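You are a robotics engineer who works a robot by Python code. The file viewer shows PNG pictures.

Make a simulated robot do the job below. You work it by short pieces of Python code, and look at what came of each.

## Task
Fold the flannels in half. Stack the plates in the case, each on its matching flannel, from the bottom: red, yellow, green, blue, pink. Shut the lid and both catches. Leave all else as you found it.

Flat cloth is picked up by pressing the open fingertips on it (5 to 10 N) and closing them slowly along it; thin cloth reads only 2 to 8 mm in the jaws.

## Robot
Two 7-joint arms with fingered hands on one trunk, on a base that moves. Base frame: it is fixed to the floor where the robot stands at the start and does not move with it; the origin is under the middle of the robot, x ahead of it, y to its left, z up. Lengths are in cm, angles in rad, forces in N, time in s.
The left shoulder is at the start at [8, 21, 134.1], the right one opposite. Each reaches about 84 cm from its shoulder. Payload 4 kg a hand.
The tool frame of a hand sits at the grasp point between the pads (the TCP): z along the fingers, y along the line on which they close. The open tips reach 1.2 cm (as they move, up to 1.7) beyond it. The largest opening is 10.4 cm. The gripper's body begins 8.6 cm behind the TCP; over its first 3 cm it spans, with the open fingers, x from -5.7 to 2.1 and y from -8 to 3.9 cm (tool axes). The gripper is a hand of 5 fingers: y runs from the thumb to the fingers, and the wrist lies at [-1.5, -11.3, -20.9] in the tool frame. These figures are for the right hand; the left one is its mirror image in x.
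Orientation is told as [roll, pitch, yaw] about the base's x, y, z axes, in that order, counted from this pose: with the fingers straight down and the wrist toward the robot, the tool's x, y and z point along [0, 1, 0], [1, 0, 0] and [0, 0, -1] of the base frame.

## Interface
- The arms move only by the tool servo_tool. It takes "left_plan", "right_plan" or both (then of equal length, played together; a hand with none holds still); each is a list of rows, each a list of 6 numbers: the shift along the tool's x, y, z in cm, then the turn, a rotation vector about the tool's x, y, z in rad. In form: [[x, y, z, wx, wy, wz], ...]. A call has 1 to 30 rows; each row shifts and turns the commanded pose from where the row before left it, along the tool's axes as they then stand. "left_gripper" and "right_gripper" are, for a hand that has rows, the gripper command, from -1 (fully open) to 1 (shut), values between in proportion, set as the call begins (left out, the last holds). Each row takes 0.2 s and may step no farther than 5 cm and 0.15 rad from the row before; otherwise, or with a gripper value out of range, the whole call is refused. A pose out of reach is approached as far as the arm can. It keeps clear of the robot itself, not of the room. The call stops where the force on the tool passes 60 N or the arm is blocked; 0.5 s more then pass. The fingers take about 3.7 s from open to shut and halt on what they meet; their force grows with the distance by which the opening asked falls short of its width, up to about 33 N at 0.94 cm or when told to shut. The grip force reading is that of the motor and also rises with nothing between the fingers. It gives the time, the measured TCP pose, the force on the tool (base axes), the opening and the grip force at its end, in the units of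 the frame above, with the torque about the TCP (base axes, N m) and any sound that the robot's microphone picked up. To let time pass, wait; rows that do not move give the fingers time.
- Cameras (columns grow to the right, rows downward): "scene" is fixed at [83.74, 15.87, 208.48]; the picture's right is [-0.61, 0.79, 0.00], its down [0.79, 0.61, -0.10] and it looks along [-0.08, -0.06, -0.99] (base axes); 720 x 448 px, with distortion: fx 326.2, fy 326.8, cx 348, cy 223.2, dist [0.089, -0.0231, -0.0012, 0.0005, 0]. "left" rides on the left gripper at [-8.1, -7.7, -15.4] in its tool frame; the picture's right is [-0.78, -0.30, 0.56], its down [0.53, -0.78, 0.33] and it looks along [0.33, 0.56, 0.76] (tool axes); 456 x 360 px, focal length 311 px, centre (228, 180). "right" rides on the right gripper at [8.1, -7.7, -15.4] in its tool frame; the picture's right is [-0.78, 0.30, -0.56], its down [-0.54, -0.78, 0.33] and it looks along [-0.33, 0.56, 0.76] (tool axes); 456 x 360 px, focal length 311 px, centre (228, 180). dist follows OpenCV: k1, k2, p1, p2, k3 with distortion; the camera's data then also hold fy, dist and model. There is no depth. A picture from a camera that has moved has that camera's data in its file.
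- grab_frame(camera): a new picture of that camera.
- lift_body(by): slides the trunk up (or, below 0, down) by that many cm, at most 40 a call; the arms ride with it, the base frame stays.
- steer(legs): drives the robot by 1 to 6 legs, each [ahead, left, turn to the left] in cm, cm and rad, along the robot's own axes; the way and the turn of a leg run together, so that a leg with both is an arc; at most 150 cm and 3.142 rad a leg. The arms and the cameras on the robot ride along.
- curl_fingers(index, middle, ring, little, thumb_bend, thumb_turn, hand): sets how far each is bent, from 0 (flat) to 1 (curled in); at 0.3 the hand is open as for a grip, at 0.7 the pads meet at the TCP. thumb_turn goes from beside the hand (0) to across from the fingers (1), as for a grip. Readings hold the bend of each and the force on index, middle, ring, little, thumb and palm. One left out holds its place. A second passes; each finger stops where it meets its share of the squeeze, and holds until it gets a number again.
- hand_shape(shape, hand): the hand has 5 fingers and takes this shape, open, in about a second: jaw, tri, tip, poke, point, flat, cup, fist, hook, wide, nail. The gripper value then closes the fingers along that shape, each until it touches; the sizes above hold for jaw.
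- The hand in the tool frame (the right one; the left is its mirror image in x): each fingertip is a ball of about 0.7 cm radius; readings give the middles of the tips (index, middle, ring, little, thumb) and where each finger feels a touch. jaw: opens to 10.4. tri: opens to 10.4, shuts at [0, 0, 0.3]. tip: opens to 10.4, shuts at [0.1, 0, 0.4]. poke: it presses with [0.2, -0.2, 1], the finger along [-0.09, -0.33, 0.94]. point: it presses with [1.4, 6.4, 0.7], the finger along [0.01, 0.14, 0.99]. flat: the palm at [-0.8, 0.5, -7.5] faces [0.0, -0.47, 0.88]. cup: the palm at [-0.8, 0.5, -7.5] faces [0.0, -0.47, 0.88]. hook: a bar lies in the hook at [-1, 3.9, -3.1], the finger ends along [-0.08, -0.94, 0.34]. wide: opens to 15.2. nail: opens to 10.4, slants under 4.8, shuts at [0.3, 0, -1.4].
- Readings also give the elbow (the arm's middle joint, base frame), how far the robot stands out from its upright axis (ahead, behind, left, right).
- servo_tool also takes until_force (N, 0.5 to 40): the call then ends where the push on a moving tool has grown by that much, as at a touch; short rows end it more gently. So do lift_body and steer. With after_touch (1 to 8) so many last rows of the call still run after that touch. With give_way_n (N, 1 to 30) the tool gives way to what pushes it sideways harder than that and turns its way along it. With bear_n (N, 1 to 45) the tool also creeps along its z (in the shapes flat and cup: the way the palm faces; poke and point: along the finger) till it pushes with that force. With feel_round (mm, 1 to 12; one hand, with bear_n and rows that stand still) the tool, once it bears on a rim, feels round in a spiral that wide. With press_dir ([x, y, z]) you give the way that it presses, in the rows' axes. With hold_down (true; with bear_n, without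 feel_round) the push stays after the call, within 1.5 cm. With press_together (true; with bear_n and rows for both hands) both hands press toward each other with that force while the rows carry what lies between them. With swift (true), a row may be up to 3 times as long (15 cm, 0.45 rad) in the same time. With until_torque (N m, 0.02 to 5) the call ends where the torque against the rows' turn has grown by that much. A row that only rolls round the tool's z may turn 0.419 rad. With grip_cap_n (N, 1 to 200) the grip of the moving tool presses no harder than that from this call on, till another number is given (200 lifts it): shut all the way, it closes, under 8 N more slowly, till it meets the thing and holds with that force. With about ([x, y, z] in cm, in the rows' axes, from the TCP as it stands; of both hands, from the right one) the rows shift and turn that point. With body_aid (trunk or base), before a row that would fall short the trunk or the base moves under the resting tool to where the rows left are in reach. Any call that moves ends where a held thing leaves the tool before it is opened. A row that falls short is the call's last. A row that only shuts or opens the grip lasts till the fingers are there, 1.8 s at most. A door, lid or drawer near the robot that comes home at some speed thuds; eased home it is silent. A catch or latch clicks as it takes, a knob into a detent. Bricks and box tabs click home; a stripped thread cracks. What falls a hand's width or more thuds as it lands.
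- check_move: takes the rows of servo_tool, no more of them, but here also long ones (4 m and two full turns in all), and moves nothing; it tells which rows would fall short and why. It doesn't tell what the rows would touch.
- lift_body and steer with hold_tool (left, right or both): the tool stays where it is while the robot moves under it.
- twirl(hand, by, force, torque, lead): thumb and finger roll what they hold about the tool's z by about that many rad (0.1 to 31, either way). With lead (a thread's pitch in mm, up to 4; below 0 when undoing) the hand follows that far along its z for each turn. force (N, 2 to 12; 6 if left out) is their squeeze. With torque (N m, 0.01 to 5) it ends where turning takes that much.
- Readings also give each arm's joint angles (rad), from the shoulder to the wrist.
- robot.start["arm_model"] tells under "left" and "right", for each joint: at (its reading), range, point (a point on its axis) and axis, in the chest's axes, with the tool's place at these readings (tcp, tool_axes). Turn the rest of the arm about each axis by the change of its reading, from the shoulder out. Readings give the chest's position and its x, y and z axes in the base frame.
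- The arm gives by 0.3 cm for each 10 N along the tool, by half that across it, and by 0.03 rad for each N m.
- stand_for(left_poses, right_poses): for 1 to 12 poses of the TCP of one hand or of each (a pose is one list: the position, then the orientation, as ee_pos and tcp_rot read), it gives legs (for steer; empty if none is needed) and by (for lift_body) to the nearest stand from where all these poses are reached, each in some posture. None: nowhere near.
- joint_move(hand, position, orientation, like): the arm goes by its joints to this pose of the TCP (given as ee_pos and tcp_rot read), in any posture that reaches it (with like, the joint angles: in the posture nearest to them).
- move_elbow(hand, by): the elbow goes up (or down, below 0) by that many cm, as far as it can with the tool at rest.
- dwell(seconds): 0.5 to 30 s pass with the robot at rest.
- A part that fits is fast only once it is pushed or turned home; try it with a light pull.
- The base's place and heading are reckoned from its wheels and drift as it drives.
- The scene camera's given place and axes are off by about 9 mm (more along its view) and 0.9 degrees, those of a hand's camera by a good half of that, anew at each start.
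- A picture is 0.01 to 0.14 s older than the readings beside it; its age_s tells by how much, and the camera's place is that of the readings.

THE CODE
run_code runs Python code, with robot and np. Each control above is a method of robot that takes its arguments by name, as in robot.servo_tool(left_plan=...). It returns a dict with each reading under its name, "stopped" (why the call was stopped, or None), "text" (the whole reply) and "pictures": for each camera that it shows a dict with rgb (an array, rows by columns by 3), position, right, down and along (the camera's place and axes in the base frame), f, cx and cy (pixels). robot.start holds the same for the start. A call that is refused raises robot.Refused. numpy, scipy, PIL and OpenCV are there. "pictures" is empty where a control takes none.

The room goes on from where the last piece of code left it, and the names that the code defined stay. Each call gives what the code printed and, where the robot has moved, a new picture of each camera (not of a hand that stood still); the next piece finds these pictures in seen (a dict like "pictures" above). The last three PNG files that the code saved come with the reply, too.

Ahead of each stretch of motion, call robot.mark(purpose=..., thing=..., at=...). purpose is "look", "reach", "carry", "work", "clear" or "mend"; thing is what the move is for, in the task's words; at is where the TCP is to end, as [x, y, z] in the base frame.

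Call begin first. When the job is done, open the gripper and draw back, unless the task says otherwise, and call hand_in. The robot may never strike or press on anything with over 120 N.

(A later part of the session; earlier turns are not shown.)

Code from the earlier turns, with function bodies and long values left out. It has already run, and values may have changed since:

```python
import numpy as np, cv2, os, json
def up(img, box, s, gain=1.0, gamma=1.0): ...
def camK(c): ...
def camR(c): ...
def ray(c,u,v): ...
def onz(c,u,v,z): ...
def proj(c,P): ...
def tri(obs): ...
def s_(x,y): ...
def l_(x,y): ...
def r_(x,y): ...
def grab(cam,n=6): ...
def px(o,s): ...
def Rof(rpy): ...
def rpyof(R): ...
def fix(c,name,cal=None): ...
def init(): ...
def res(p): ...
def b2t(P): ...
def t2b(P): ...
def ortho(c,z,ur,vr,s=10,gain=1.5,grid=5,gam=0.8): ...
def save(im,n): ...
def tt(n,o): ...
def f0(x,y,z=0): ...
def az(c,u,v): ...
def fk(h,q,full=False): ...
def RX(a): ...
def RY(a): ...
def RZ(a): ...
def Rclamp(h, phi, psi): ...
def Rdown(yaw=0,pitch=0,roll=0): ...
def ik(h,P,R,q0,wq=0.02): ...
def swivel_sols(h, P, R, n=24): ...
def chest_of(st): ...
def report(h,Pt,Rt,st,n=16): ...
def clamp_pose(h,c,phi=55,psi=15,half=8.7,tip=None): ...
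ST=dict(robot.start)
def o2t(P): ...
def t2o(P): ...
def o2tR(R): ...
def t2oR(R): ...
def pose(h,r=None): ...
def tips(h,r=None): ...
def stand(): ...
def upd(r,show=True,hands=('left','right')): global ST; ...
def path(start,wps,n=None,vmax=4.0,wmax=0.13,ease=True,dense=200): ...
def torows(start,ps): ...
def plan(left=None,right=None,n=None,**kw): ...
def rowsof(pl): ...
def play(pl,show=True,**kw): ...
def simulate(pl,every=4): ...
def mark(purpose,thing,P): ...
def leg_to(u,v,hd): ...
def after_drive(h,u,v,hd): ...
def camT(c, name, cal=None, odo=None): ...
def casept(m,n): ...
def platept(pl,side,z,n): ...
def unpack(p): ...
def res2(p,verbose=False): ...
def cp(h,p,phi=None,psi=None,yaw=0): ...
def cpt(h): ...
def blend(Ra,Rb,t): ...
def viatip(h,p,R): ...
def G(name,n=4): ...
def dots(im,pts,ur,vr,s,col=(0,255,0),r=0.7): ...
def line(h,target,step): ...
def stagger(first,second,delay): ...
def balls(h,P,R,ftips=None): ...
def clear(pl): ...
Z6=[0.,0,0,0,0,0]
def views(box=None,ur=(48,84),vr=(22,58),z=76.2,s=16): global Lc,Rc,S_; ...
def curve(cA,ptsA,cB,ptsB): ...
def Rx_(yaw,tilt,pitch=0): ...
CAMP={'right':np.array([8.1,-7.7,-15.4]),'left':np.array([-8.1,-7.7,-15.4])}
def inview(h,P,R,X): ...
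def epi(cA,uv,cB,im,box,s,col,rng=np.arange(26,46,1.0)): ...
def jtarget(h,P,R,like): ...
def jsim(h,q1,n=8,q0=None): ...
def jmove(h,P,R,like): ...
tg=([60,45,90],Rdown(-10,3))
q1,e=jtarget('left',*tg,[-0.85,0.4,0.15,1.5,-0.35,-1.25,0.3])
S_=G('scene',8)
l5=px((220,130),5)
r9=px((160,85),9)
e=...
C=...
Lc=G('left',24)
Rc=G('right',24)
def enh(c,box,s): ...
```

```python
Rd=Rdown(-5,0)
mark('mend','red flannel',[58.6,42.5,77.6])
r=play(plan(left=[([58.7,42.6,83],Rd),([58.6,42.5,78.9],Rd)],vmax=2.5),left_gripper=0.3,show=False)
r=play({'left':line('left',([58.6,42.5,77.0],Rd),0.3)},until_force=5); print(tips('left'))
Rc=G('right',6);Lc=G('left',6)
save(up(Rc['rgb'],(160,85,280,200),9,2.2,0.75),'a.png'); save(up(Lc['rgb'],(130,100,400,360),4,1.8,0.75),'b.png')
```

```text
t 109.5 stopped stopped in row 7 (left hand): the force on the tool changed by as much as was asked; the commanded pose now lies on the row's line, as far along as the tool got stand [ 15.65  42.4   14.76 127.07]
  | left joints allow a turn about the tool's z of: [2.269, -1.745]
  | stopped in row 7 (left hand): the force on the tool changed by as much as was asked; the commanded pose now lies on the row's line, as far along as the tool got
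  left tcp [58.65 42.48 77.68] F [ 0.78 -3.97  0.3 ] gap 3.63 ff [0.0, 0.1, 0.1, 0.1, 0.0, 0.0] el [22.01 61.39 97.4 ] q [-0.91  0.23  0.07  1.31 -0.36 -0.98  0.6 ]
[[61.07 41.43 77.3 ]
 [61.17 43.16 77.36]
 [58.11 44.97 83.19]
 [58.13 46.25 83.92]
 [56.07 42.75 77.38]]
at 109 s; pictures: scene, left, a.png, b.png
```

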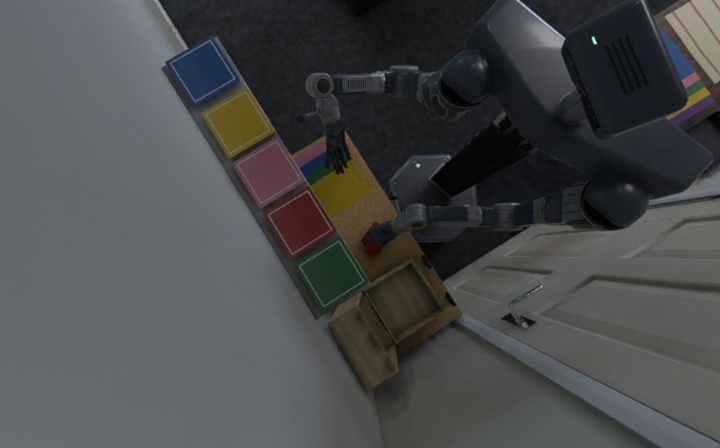

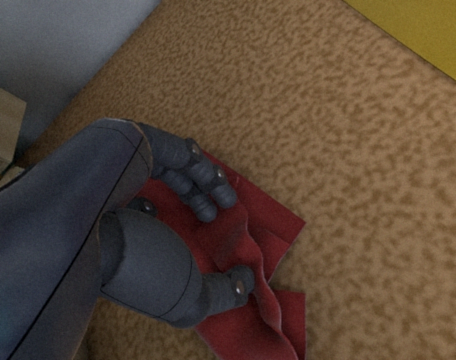

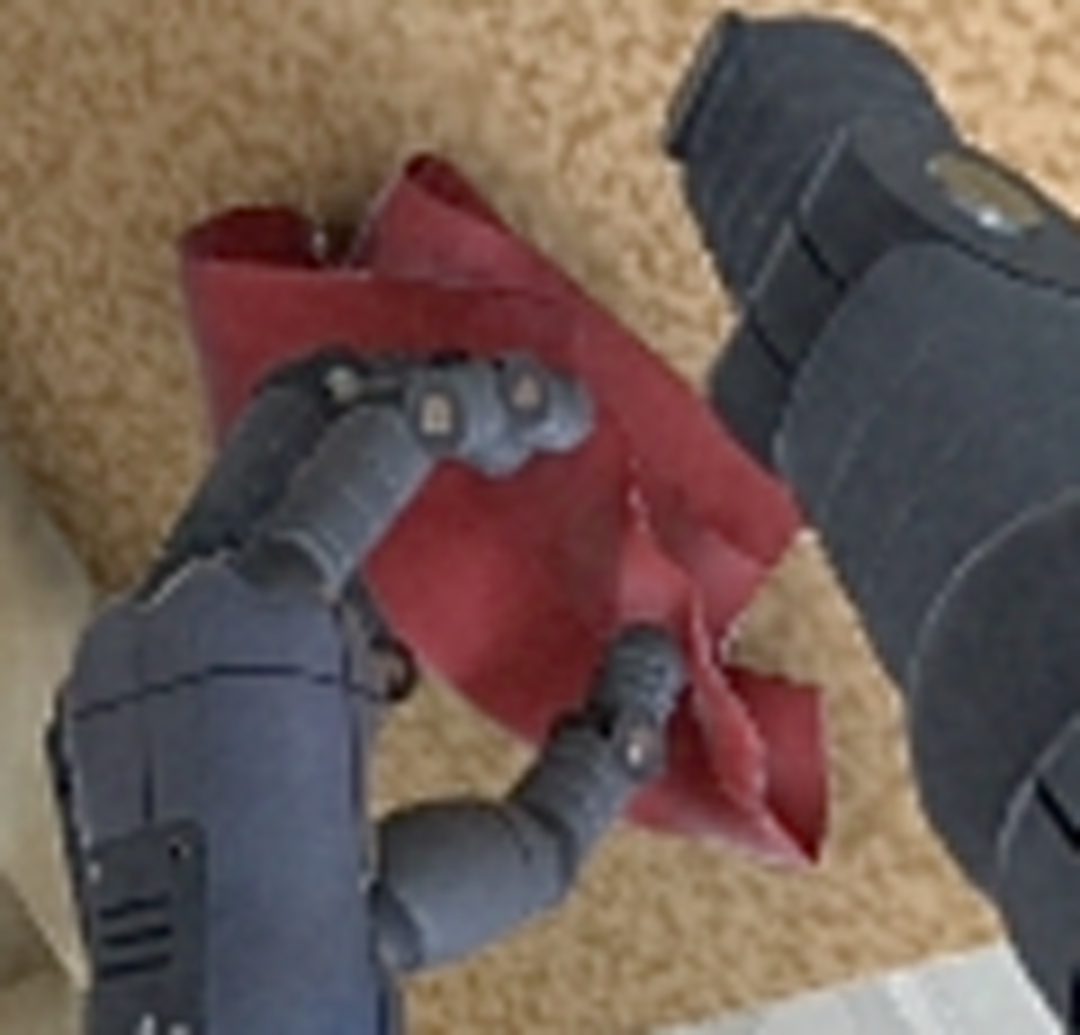

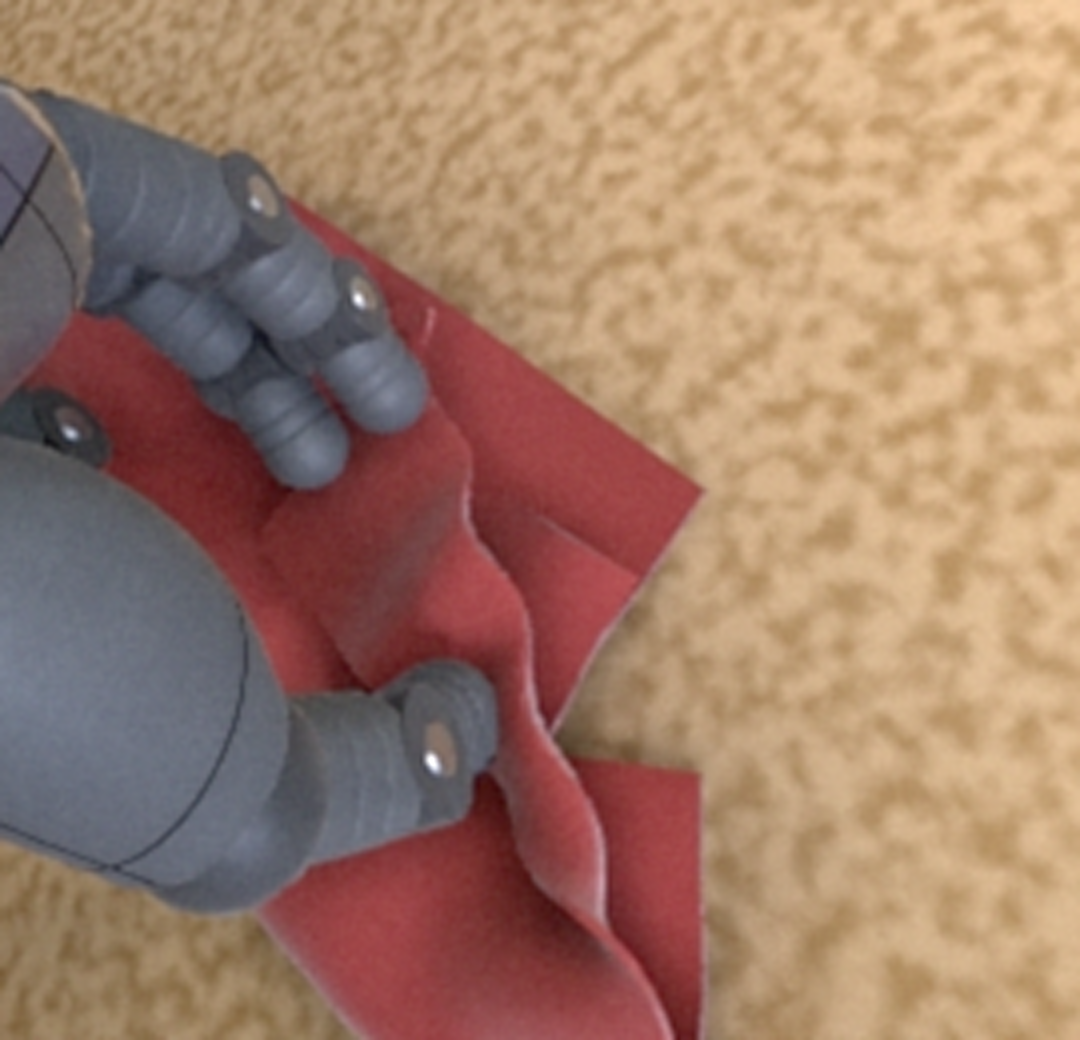

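```python
r=upd(robot.servo_tool(left_plan=[Z6]*10,left_gripper=1.0,bear_n=3),hands=('left',)); print(ST['left_fingertips'],ST['left_finger_force'])
P,R=pose('left')
r=play(plan(left=[(P+[0,1.0,5],R)],vmax=1.3))
Rc=G('right',6);Lc=G('left',6)
save(up(Rc['rgb'],(140,85,280,225),8,2.2,0.75),'a.png'); save(up(Lc['rgb'],(130,100,456,360),3.5,1.8,0.75),'b.png')
```

```text
t 113.2 stopped None stand [ 15.65  42.4   14.76 127.08]
  | left joints allow a turn about the tool's z of: [2.269, -1.745]
  left tcp [58.58 42.42 77.69] F [-0.31 -2.98  3.7 ] gap 0.0 ff [0.0, 0.0, 0.1, 0.1, 0.0, 0.0] el [22.01 61.39 97.4 ] q [-0.91  0.23  0.07  1.31 -0.36 -0.98  0.6 ]
[[-0.92, -0.11, 0.37], [0.95, 0.31, 0.53], [2.49, -0.44, -6.56], [3.69, -0.57, -7.03], [0.17, -0.56, 0.4]] 33.0
t 115.2 stopped None stand [ 15.65  42.4   14.76 127.07]
  | left joints allow a turn about the tool's z of: [2.793, -2.269]
  left tcp [58.59 43.49 82.49] F [-0.73 -1.22 -0.1 ] gap 0.0 ff [0.0, 0.0, 0.0, 0.1, 0.0, 0.0] el [22.1  61.43 97.4 ] q [-0.89  0.23  0.08  1.47 -0.32 -1.13  0.52]
at 115 s; pictures: scene, left, a.png, b.png
```

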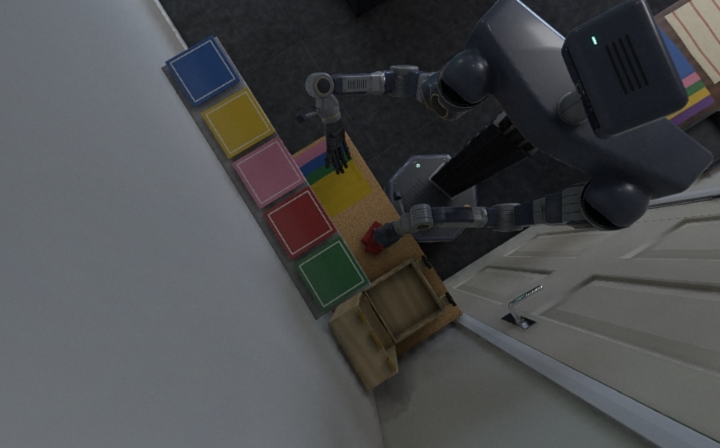

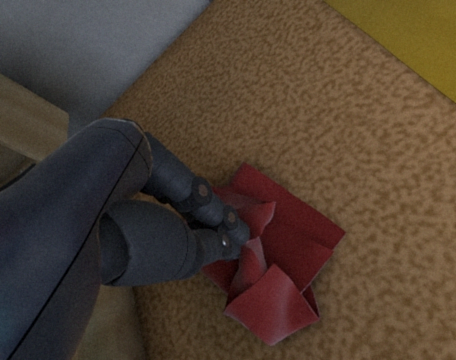

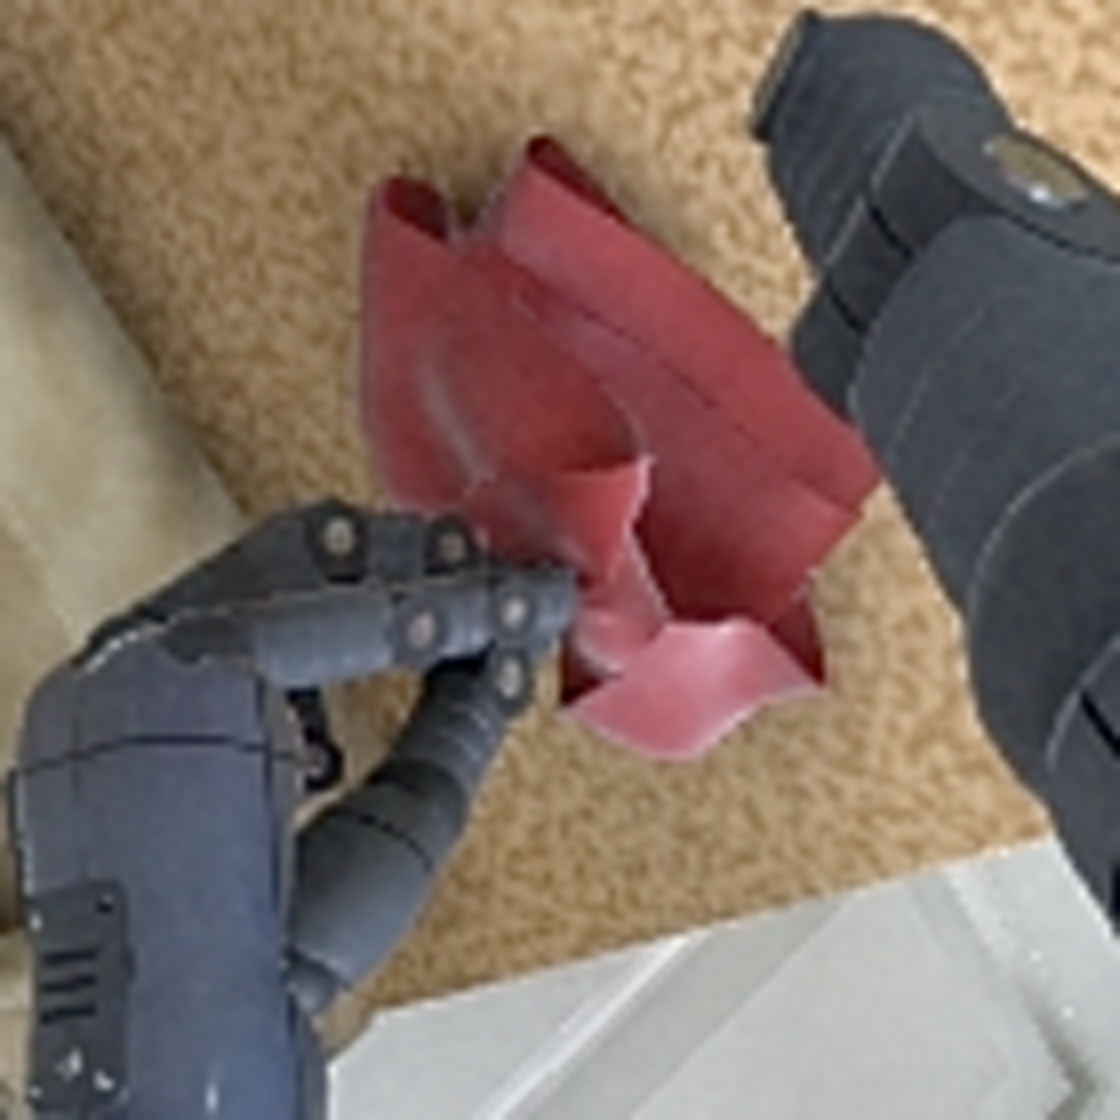

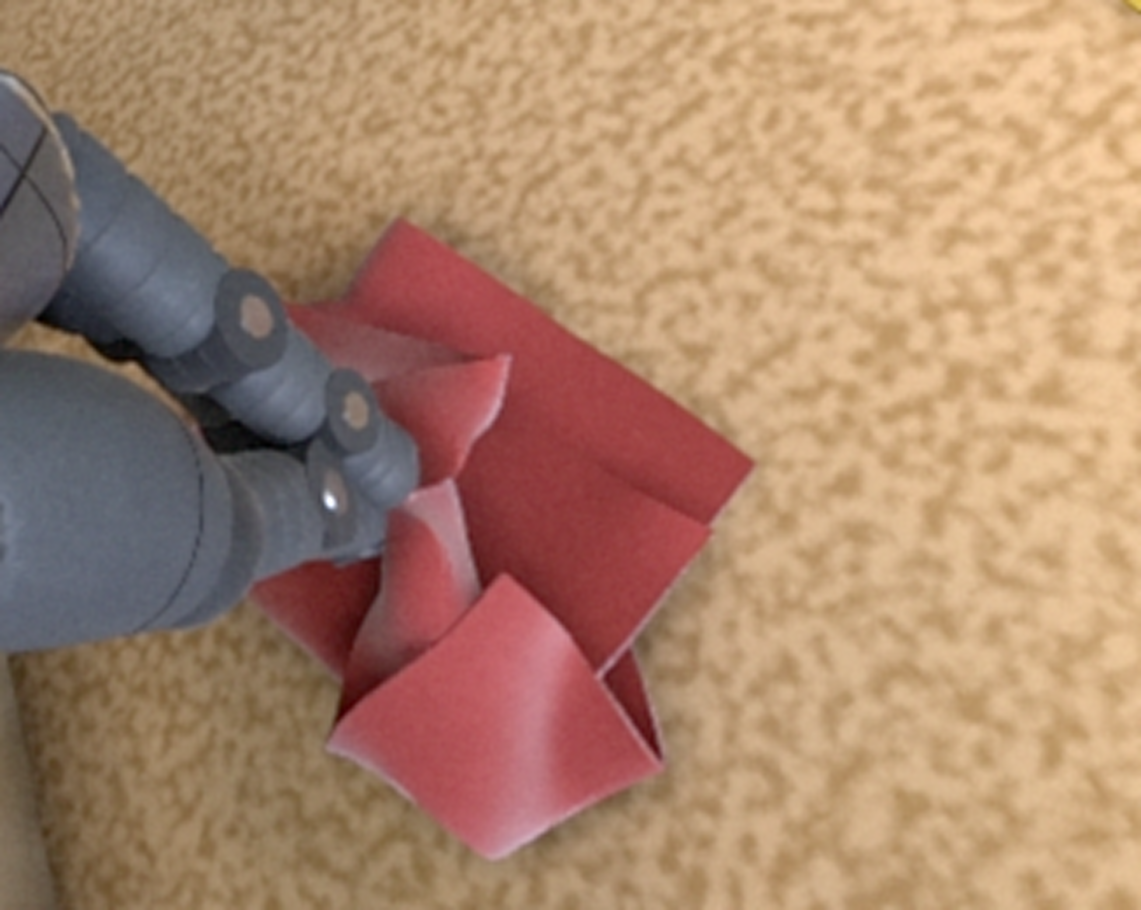

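```python
wl=[([58.5,47,92],Rdown(-3,4)),([58,45,104],Rdown(0,12)),([58,43,113],Rdown(0,18))]
pl=plan(left=wl,vmax=3); simulate(pl,6)
r=play(pl)
Rc=G('right',6);Lc=G('left',6)
save(up(Rc['rgb'],(0,100,320,360),4,2.2,0.75),'a.png'); save(up(Lc['rgb'],(130,100,456,360),3.5,1.8,0.75),'b.png'); save(up(G('scene',8)['rgb'],(335,185,455,295),8,2.2,0.75),'c.png')
```

```text
left 0 tcp [58.59 44.01 83.33] el [22.02 61.37 97.46] wr [ 47.27  46.49 104.17] q [-0.88  0.24  0.08  1.49 -0.31 -1.14  0.5 ] err 0.000
left 6 tcp [58.17 46.09 98.91] el [24.44 59.6  98.14] wr [ 43.85  47.88 117.89] q [-0.89  0.34  0.07  1.88 -0.39 -1.5   0.41] err 0.000
left 12 tcp [ 58.  43. 113.] el [ 31.06  53.47 102.37] wr [ 40.74  44.49 129.39] q [-0.96  0.67 -0.02  1.95 -0.57 -1.77  0.35] err 0.001
t 118.4 stopped None stand [ 15.65  42.4   14.76 127.08]
  | left joints allow a turn about the tool's z of: [4.014, -2.269]
  left tcp [ 58.    42.88 113.02] F [ 3.12 -2.18  0.8 ] gap 0.0 ff [0.0, 0.0, 0.1, 0.0, 0.1, 0.0] el [ 31.13  53.46 102.3 ] q [-0.97  0.67 -0.02  1.96 -0.58 -1.78  0.35]
at 118 s; pictures: scene, left, a.png, b.png, c.png
```

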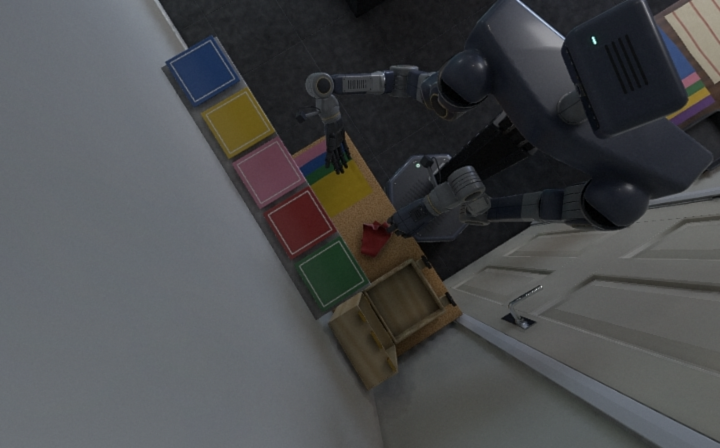

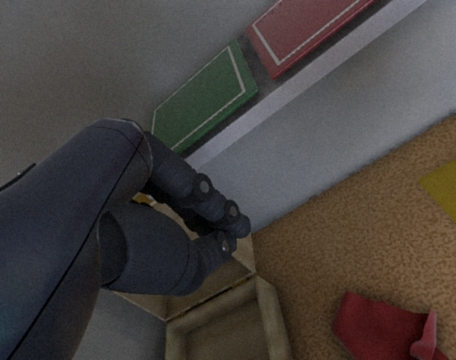

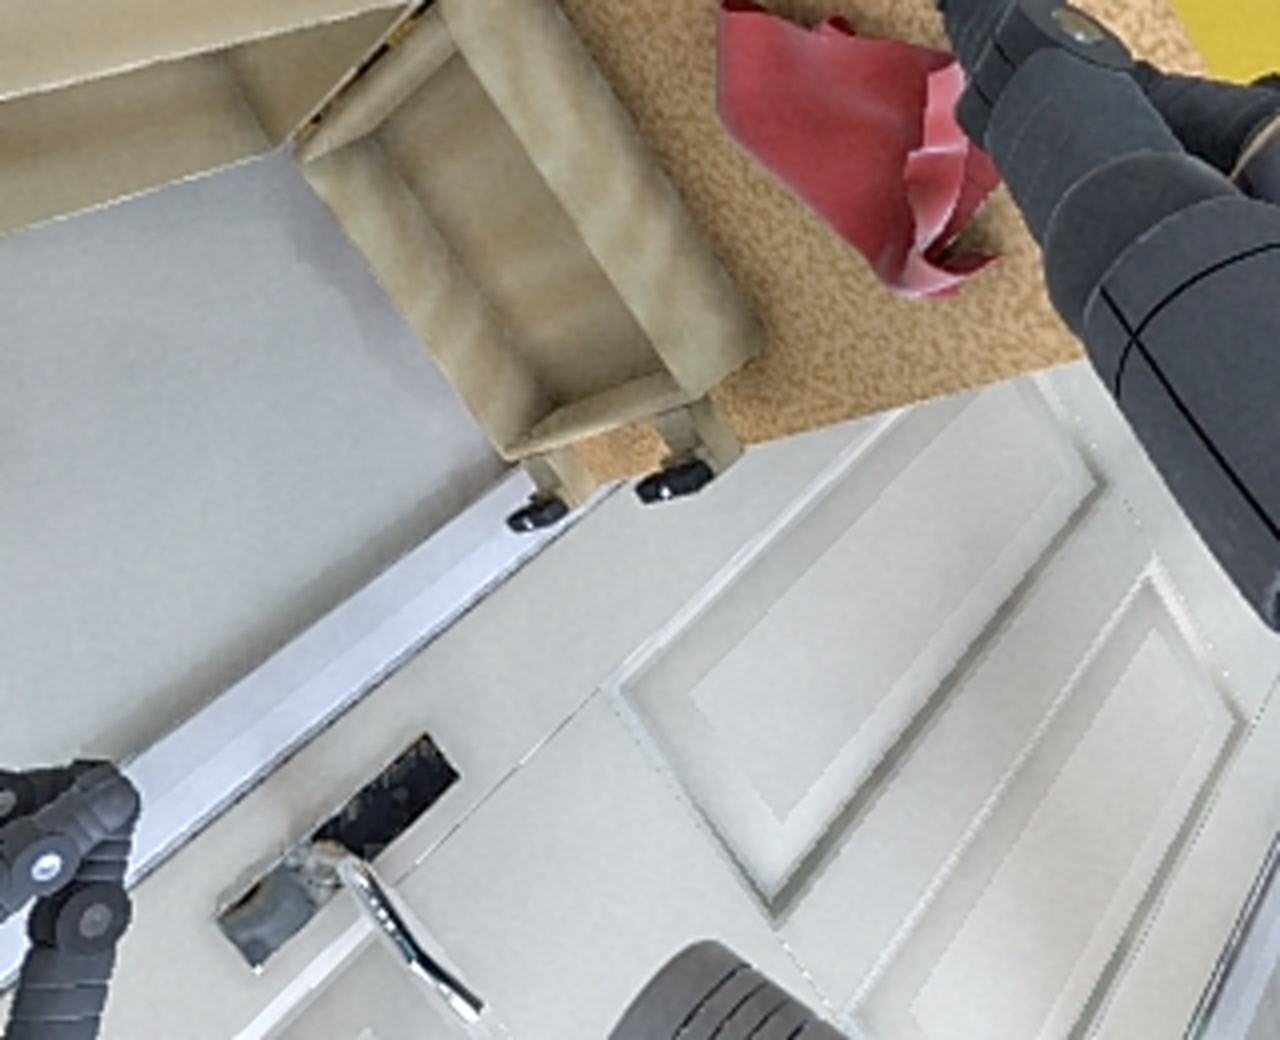

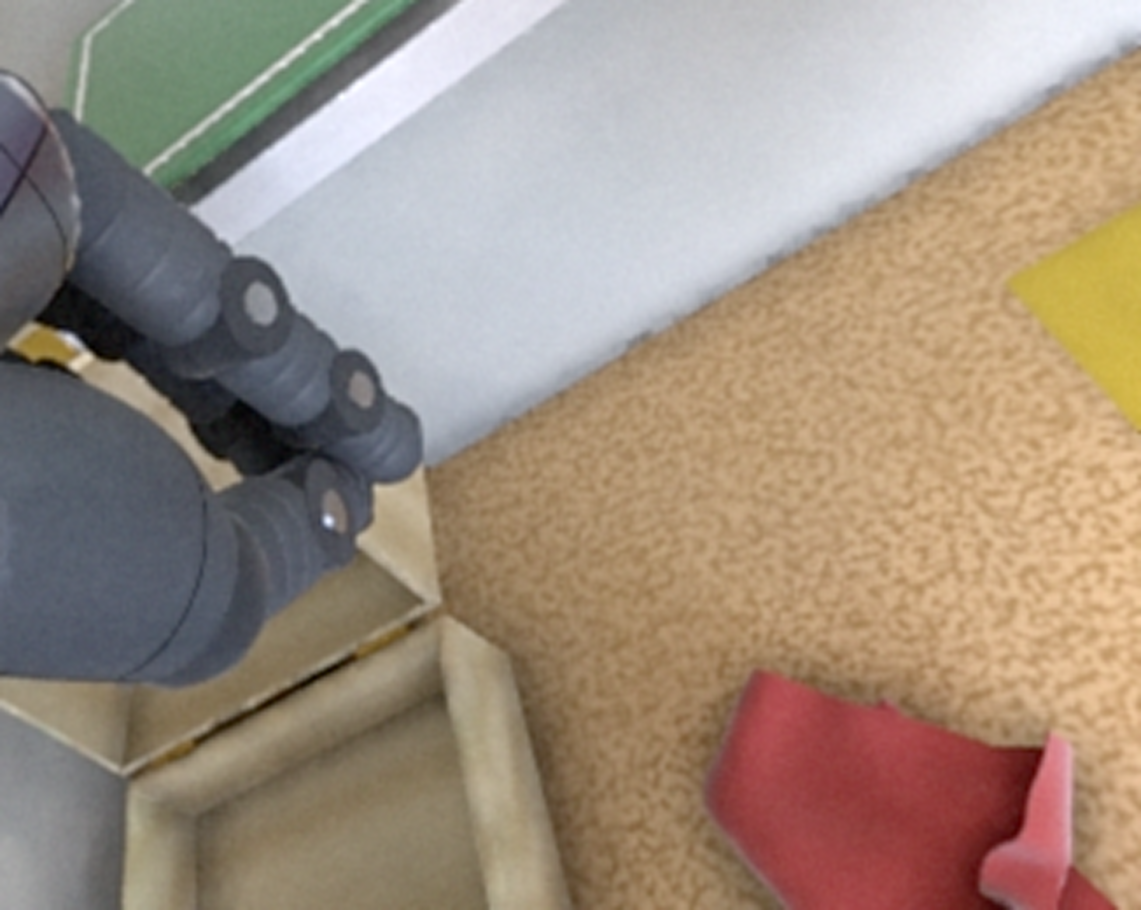

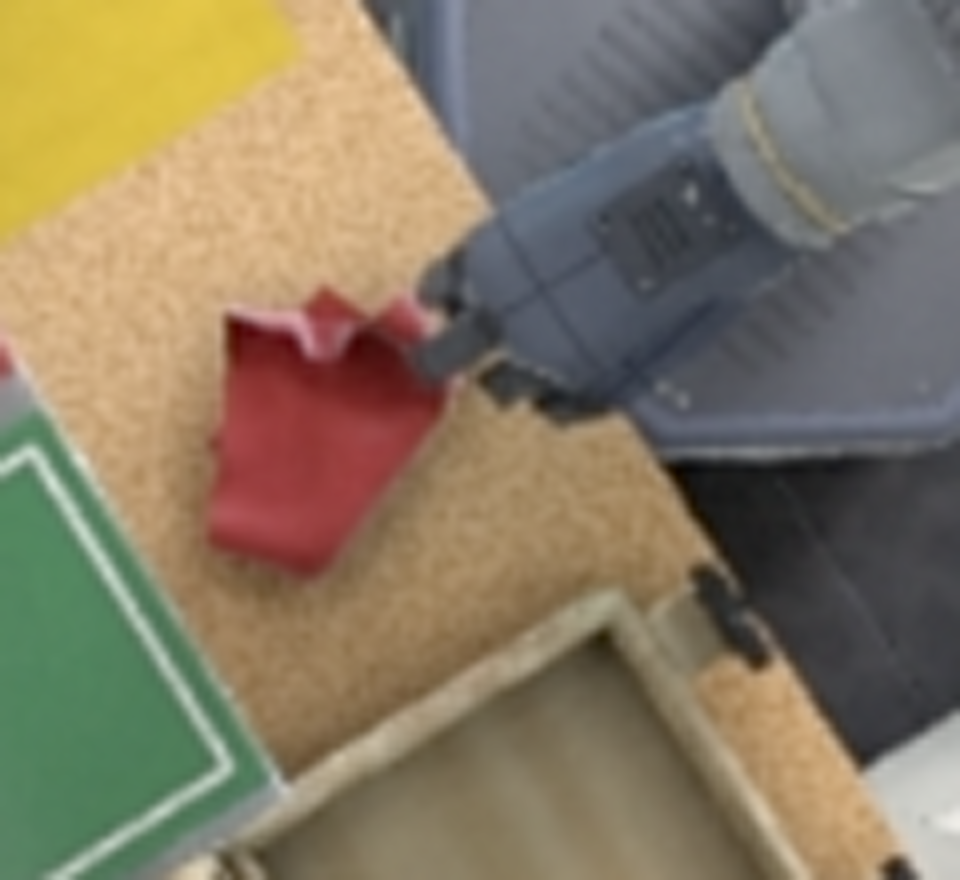

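```python
wl=[([59,42,100],Rx_(-30,10)),([60,40,88],Rx_(-65,10))]
mark('mend','red flannel',[60,38,78])
pl=plan(left=wl,vmax=3.5); simulate(pl,6); print(clear(pl))
r=play(pl,left_gripper=-0.4)
Rc=G('right',10);Lc=G('left',10);S_=G('scene',8)
save(up(Rc['rgb'],(160,85,280,200),9,2.2,0.75),'a.png'); save(up(Lc['rgb'],(200,60,456,360),4,1.8,0.75),'b.png'); save(ortho(S_,77,(48,76),(30,58),30,2.2,grid=2),'c.png')
```

```text
left 0 tcp [ 58.08  42.84 111.87] el [ 30.54  54.03 101.86] wr [ 41.09  44.85 128.48] q [-0.95  0.64 -0.01  1.95 -0.53 -1.74  0.32] err 0.000
left 6 tcp [59.38 41.41 95.28] el [25.45 60.38 98.27] wr [ 48.56  50.22 114.61] q [-0.74  0.35  0.06  1.73  0.13 -1.31 -0.35] err 0.000
left 10 tcp [60. 40. 88.] el [26.27 60.87 98.44] wr [ 52.98  50.91 108.  ] q [-0.66  0.37  0.04  1.46  0.4  -1.22 -0.85] err 0.001
[25.6 24.4 23.  21.9 21.2 20.7 19.5 18.5 17.7 17.1 16.9]
t 121.0 stopped None stand [ 15.65  42.4   14.76 127.08]
  | left joints allow a turn about the tool's z of: [2.443, -3.491]
  left tcp [60.01 39.96 88.02] F [ 1.72 -0.66  2.8 ] gap 7.39 ff [0.0, 0.1, 0.1, 0.0, 0.0, 0.0] el [26.22 61.25 98.3 ] q [-0.64  0.36  0.01  1.47  0.4  -1.22 -0.83]
at 121 s; pictures: scene, left, a.png, b.png, c.png
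```

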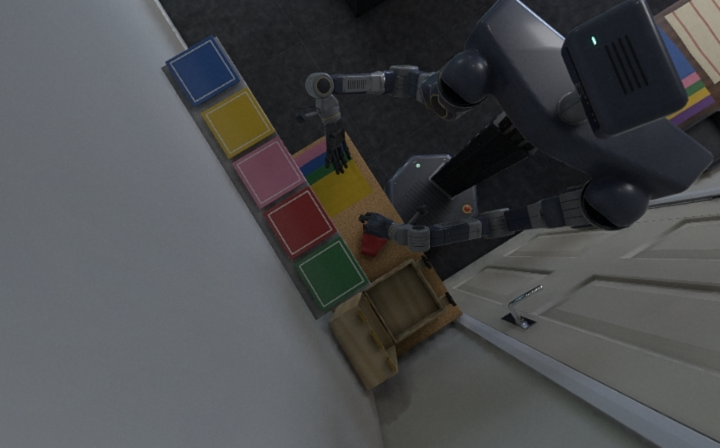

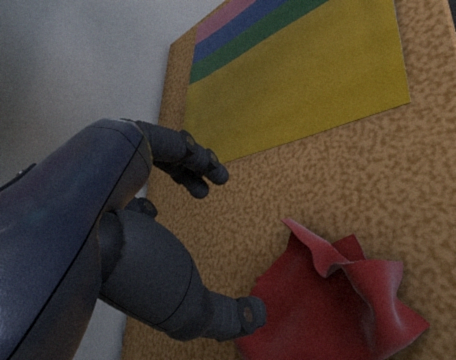

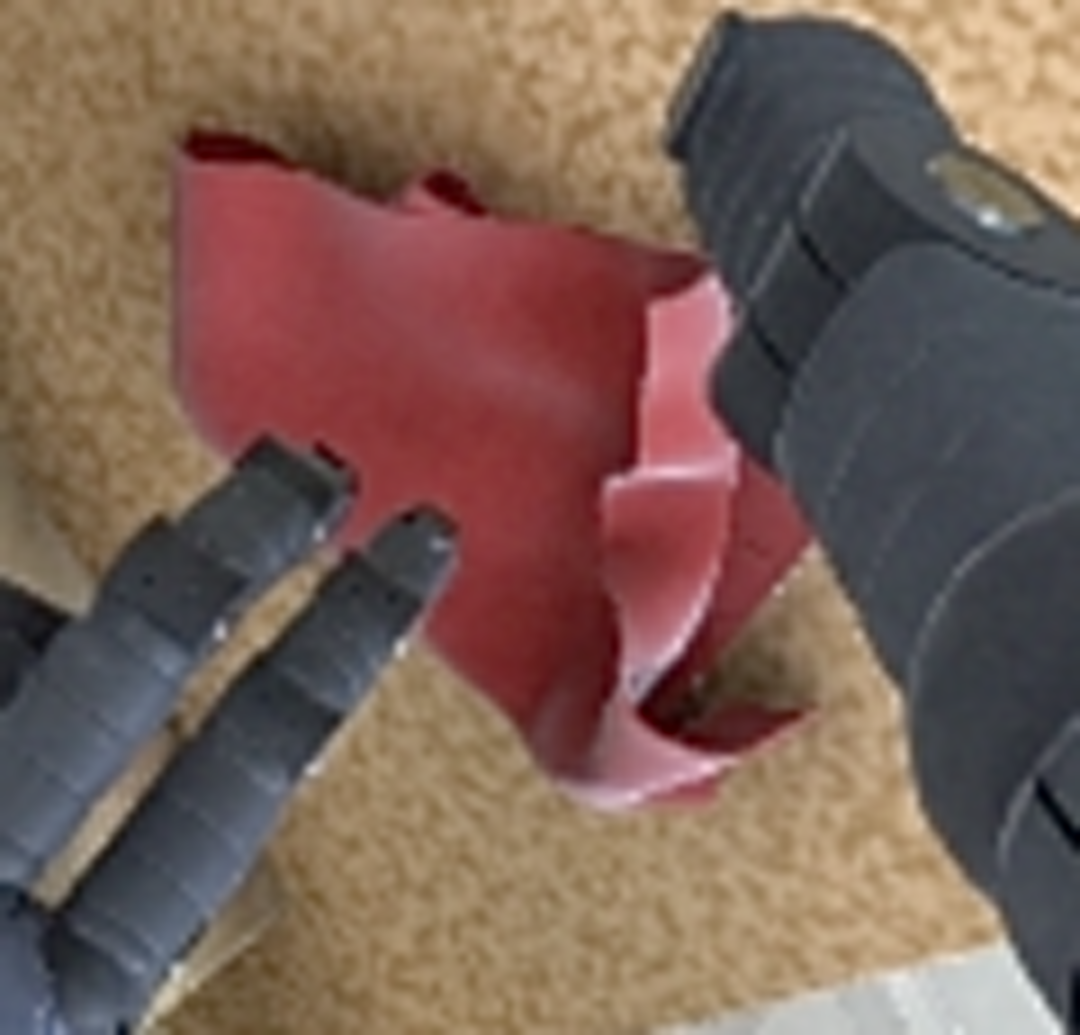

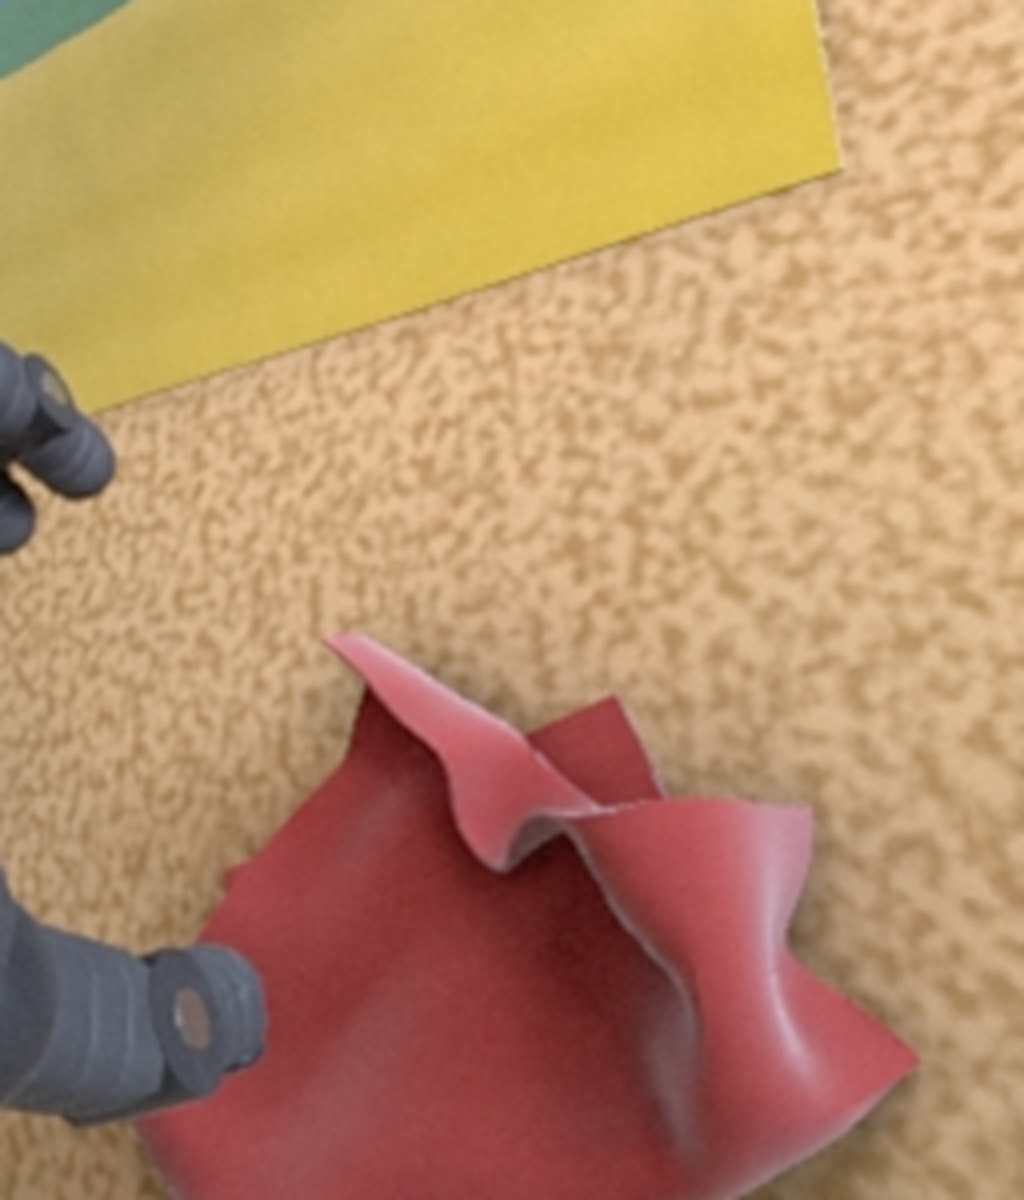

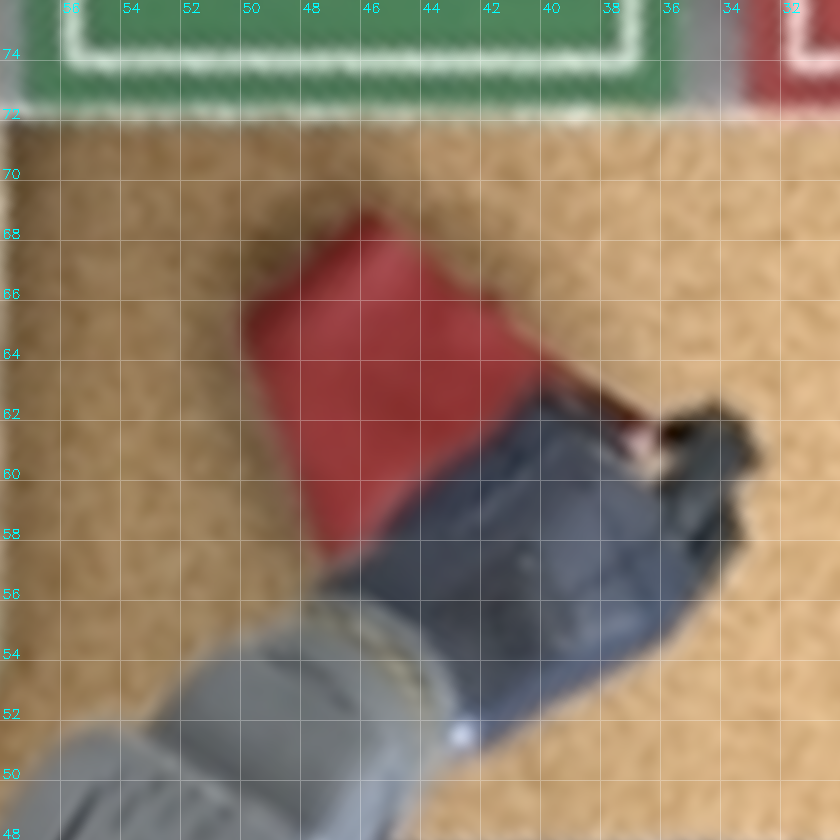

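```python
l4b=px((200,60),4)
for n,a,b in [('corner',(328,638),(648,302)),('wrinkle',(500,870),(605,480)),('upR',(810,808),(810,712)),('lowR',(616,695),(812,525)),('foldR',(230,872),(440,175)),('edge',(690,1000),(622,700)),('base',(368,690),(715,262))]:
    P,e=tri([(Lc,*l4b(*a)),(Rc,*r9(*b))]); print(n,b2t(P),e)
print('short edge')
C=curve(Lc,[l4b(*x) for x in[(328,638),(390,712),(440,755),(458,820),(500,870),(565,828),(615,910),(680,990)]],Rc,[r9(*x) for x in[(648,302),(640,465),(605,480),(605,560),(625,640),(622,700)]])
print('fold A')
C=curve(Lc,[l4b(*x) for x in[(360,635),(450,690),(530,745),(595,805)]],Rc,[r9(*x) for x in[(718,275),(737,350),(738,470),(720,570),(690,650),(640,700)]])
```

```text
corner [62.14 36.83 78.82] [array([-0.8,  0.4]), array([0.5, 0.2])]
wrinkle [59.41 41.58 76.88] [array([-1.9,  1. ]), array([0.9, 0.4])]
upR [53.61 40.44 76.47] [array([-1.6,  0.8]), array([0.6, 0.4])]
lowR [56.93 38.13 76.39] [array([-1.5,  0.8]), array([0.7, 0.4])]
foldR [66.06 41.54 76.87] [array([ 1. , -0.5]), array([-0.6, -0.1])]
edge [55.53 43.7  77.53] [array([-0.5,  0.2]), array([0.2, 0.1])]
base [62.32 37.35 76.41] [array([ 2.5, -1.4]), array([-1.5, -0.6])]
short edge
[61.73 36.93 79.28] [array([ 0.1, -0.1]), array([-0.1, -0. ])]
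[59.72 38.83 80.13] [array([ 0., -0.]), array([-0., -0.])]
[58.75 39.69 79.99] [array([ 0., -0.]), array([-0., -0.])]
[59.63 40.62 77.79] [array([ 0., -0.]), array([-0., -0.])]
[58.84 41.57 77.68] [array([-0.1,  0. ]), array([0., 0.])]
[56.46 41.04 79.88] [array([ 0., -0.]), array([-0., -0.])]
[56.24 42.29 78.58] [array([ 0., -0.]), array([-0., -0.])]
[55.59 43.54 77.71] [array([-0.1,  0.1]), array([0., 0.])]
fold A
[62.01 36.41 77.49] [array([ 0.8, -0.4]), array([-0.5, -0.2])]
[60.36 37.69 76.6 ] [array([ 0.1, -0. ]), array([-0., -0.])]
[58.66 38.98 76.46] [array([-0.1,  0. ]), array([0., 0.])]
[56.08 40.61 79.47] [array([ 0., -0.]), array([-0., -0.])]
at 121 s; pictures: none, as the robot has not moved
```

```python
Rd=Rx_(-110,4)
wl=[([60.3,38.5,84],Rx_(-100,5)),([60.4,38.3,81],Rd),([60.4,38.3,77.9],Rd)]
pl=plan(left=wl,vmax=2.0); simulate(pl,6); print(clear(pl).min())
r=play(pl,left_gripper=0.25,show=False)
Lc=G('left',4); save(up(Lc['rgb'],(130,100,400,360),3,1.8,0.75),'a.png')
r=upd(robot.servo_tool(left_plan=[Z6]*8,left_gripper=1.0),hands=('left',)); print(ST['left_fingertips'],ST['left_finger_force'])
wl=[([60,41,86],Rx_(-100,6)),([59.5,43,93],Rx_(-85,8))]
r=play(plan(left=wl,vmax=2))
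Rc=G('right',6);Lc=G('left',6)
save(up(Rc['rgb'],(100,85,280,265),6,2.2,0.75),'b.png'); save(up(Lc['rgb'],(130,100,456,360),3.5,1.8,0.75),'c.png')
```

```text
left 0 tcp [60.03 39.82 87.99] el [26.95 60.95 98.62] wr [ 53.61  50.84 108.14] q [-0.63  0.39  0.01  1.43  0.42 -1.24 -0.88] err 0.000
left 6 tcp [60.39 38.32 81.92] el [ 35.4   59.2  103.17] wr [ 63.58  48.73 103.13] q [-0.56  0.72 -0.07  0.79  0.68 -1.43 -1.61] err 0.000
left 9 tcp [60.4 38.3 77.9] el [ 36.39  58.73 104.04] wr [64.21 48.44 99.13] q [-0.57  0.76 -0.07  0.58  0.7  -1.33 -1.75] err 0.001
15.2
t 126.8 stopped None stand [ 15.65  42.4   14.76 127.13]
  | left joints allow a turn about the tool's z of: [0.349, -3.316]
  left tcp [60.48 38.27 77.94] F [-0.09 -3.01  3.3 ] gap 0.0 ff [0.0, 0.1, 0.0, 0.0, 0.0, 0.0] el [ 36.11  58.72 103.71] q [-0.58  0.74 -0.05  0.61  0.68 -1.34 -1.75]
[[-0.86, 0.04, 0.36], [0.91, 0.45, 0.44], [2.47, -0.54, -6.48], [3.7, -0.52, -7.05], [0.24, -0.33, 0.33]] 33.3
t 129.3 stopped None stand [ 15.65  42.4   14.76 127.13]
  | left joints allow a turn about the tool's z of: [2.443, -4.189]
  left tcp [59.48 43.03 92.99] F [-0.66 -1.41 -1.8 ] gap 0.0 ff [0.1, 0.0, 0.0, 0.0, 0.0, 0.0] el [ 30.85  61.14 100.1 ] q [-0.52  0.52  0.    1.46  0.56 -1.6  -1.15]
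at 130 s; pictures: scene, left, a.png, b.png, c.png
```

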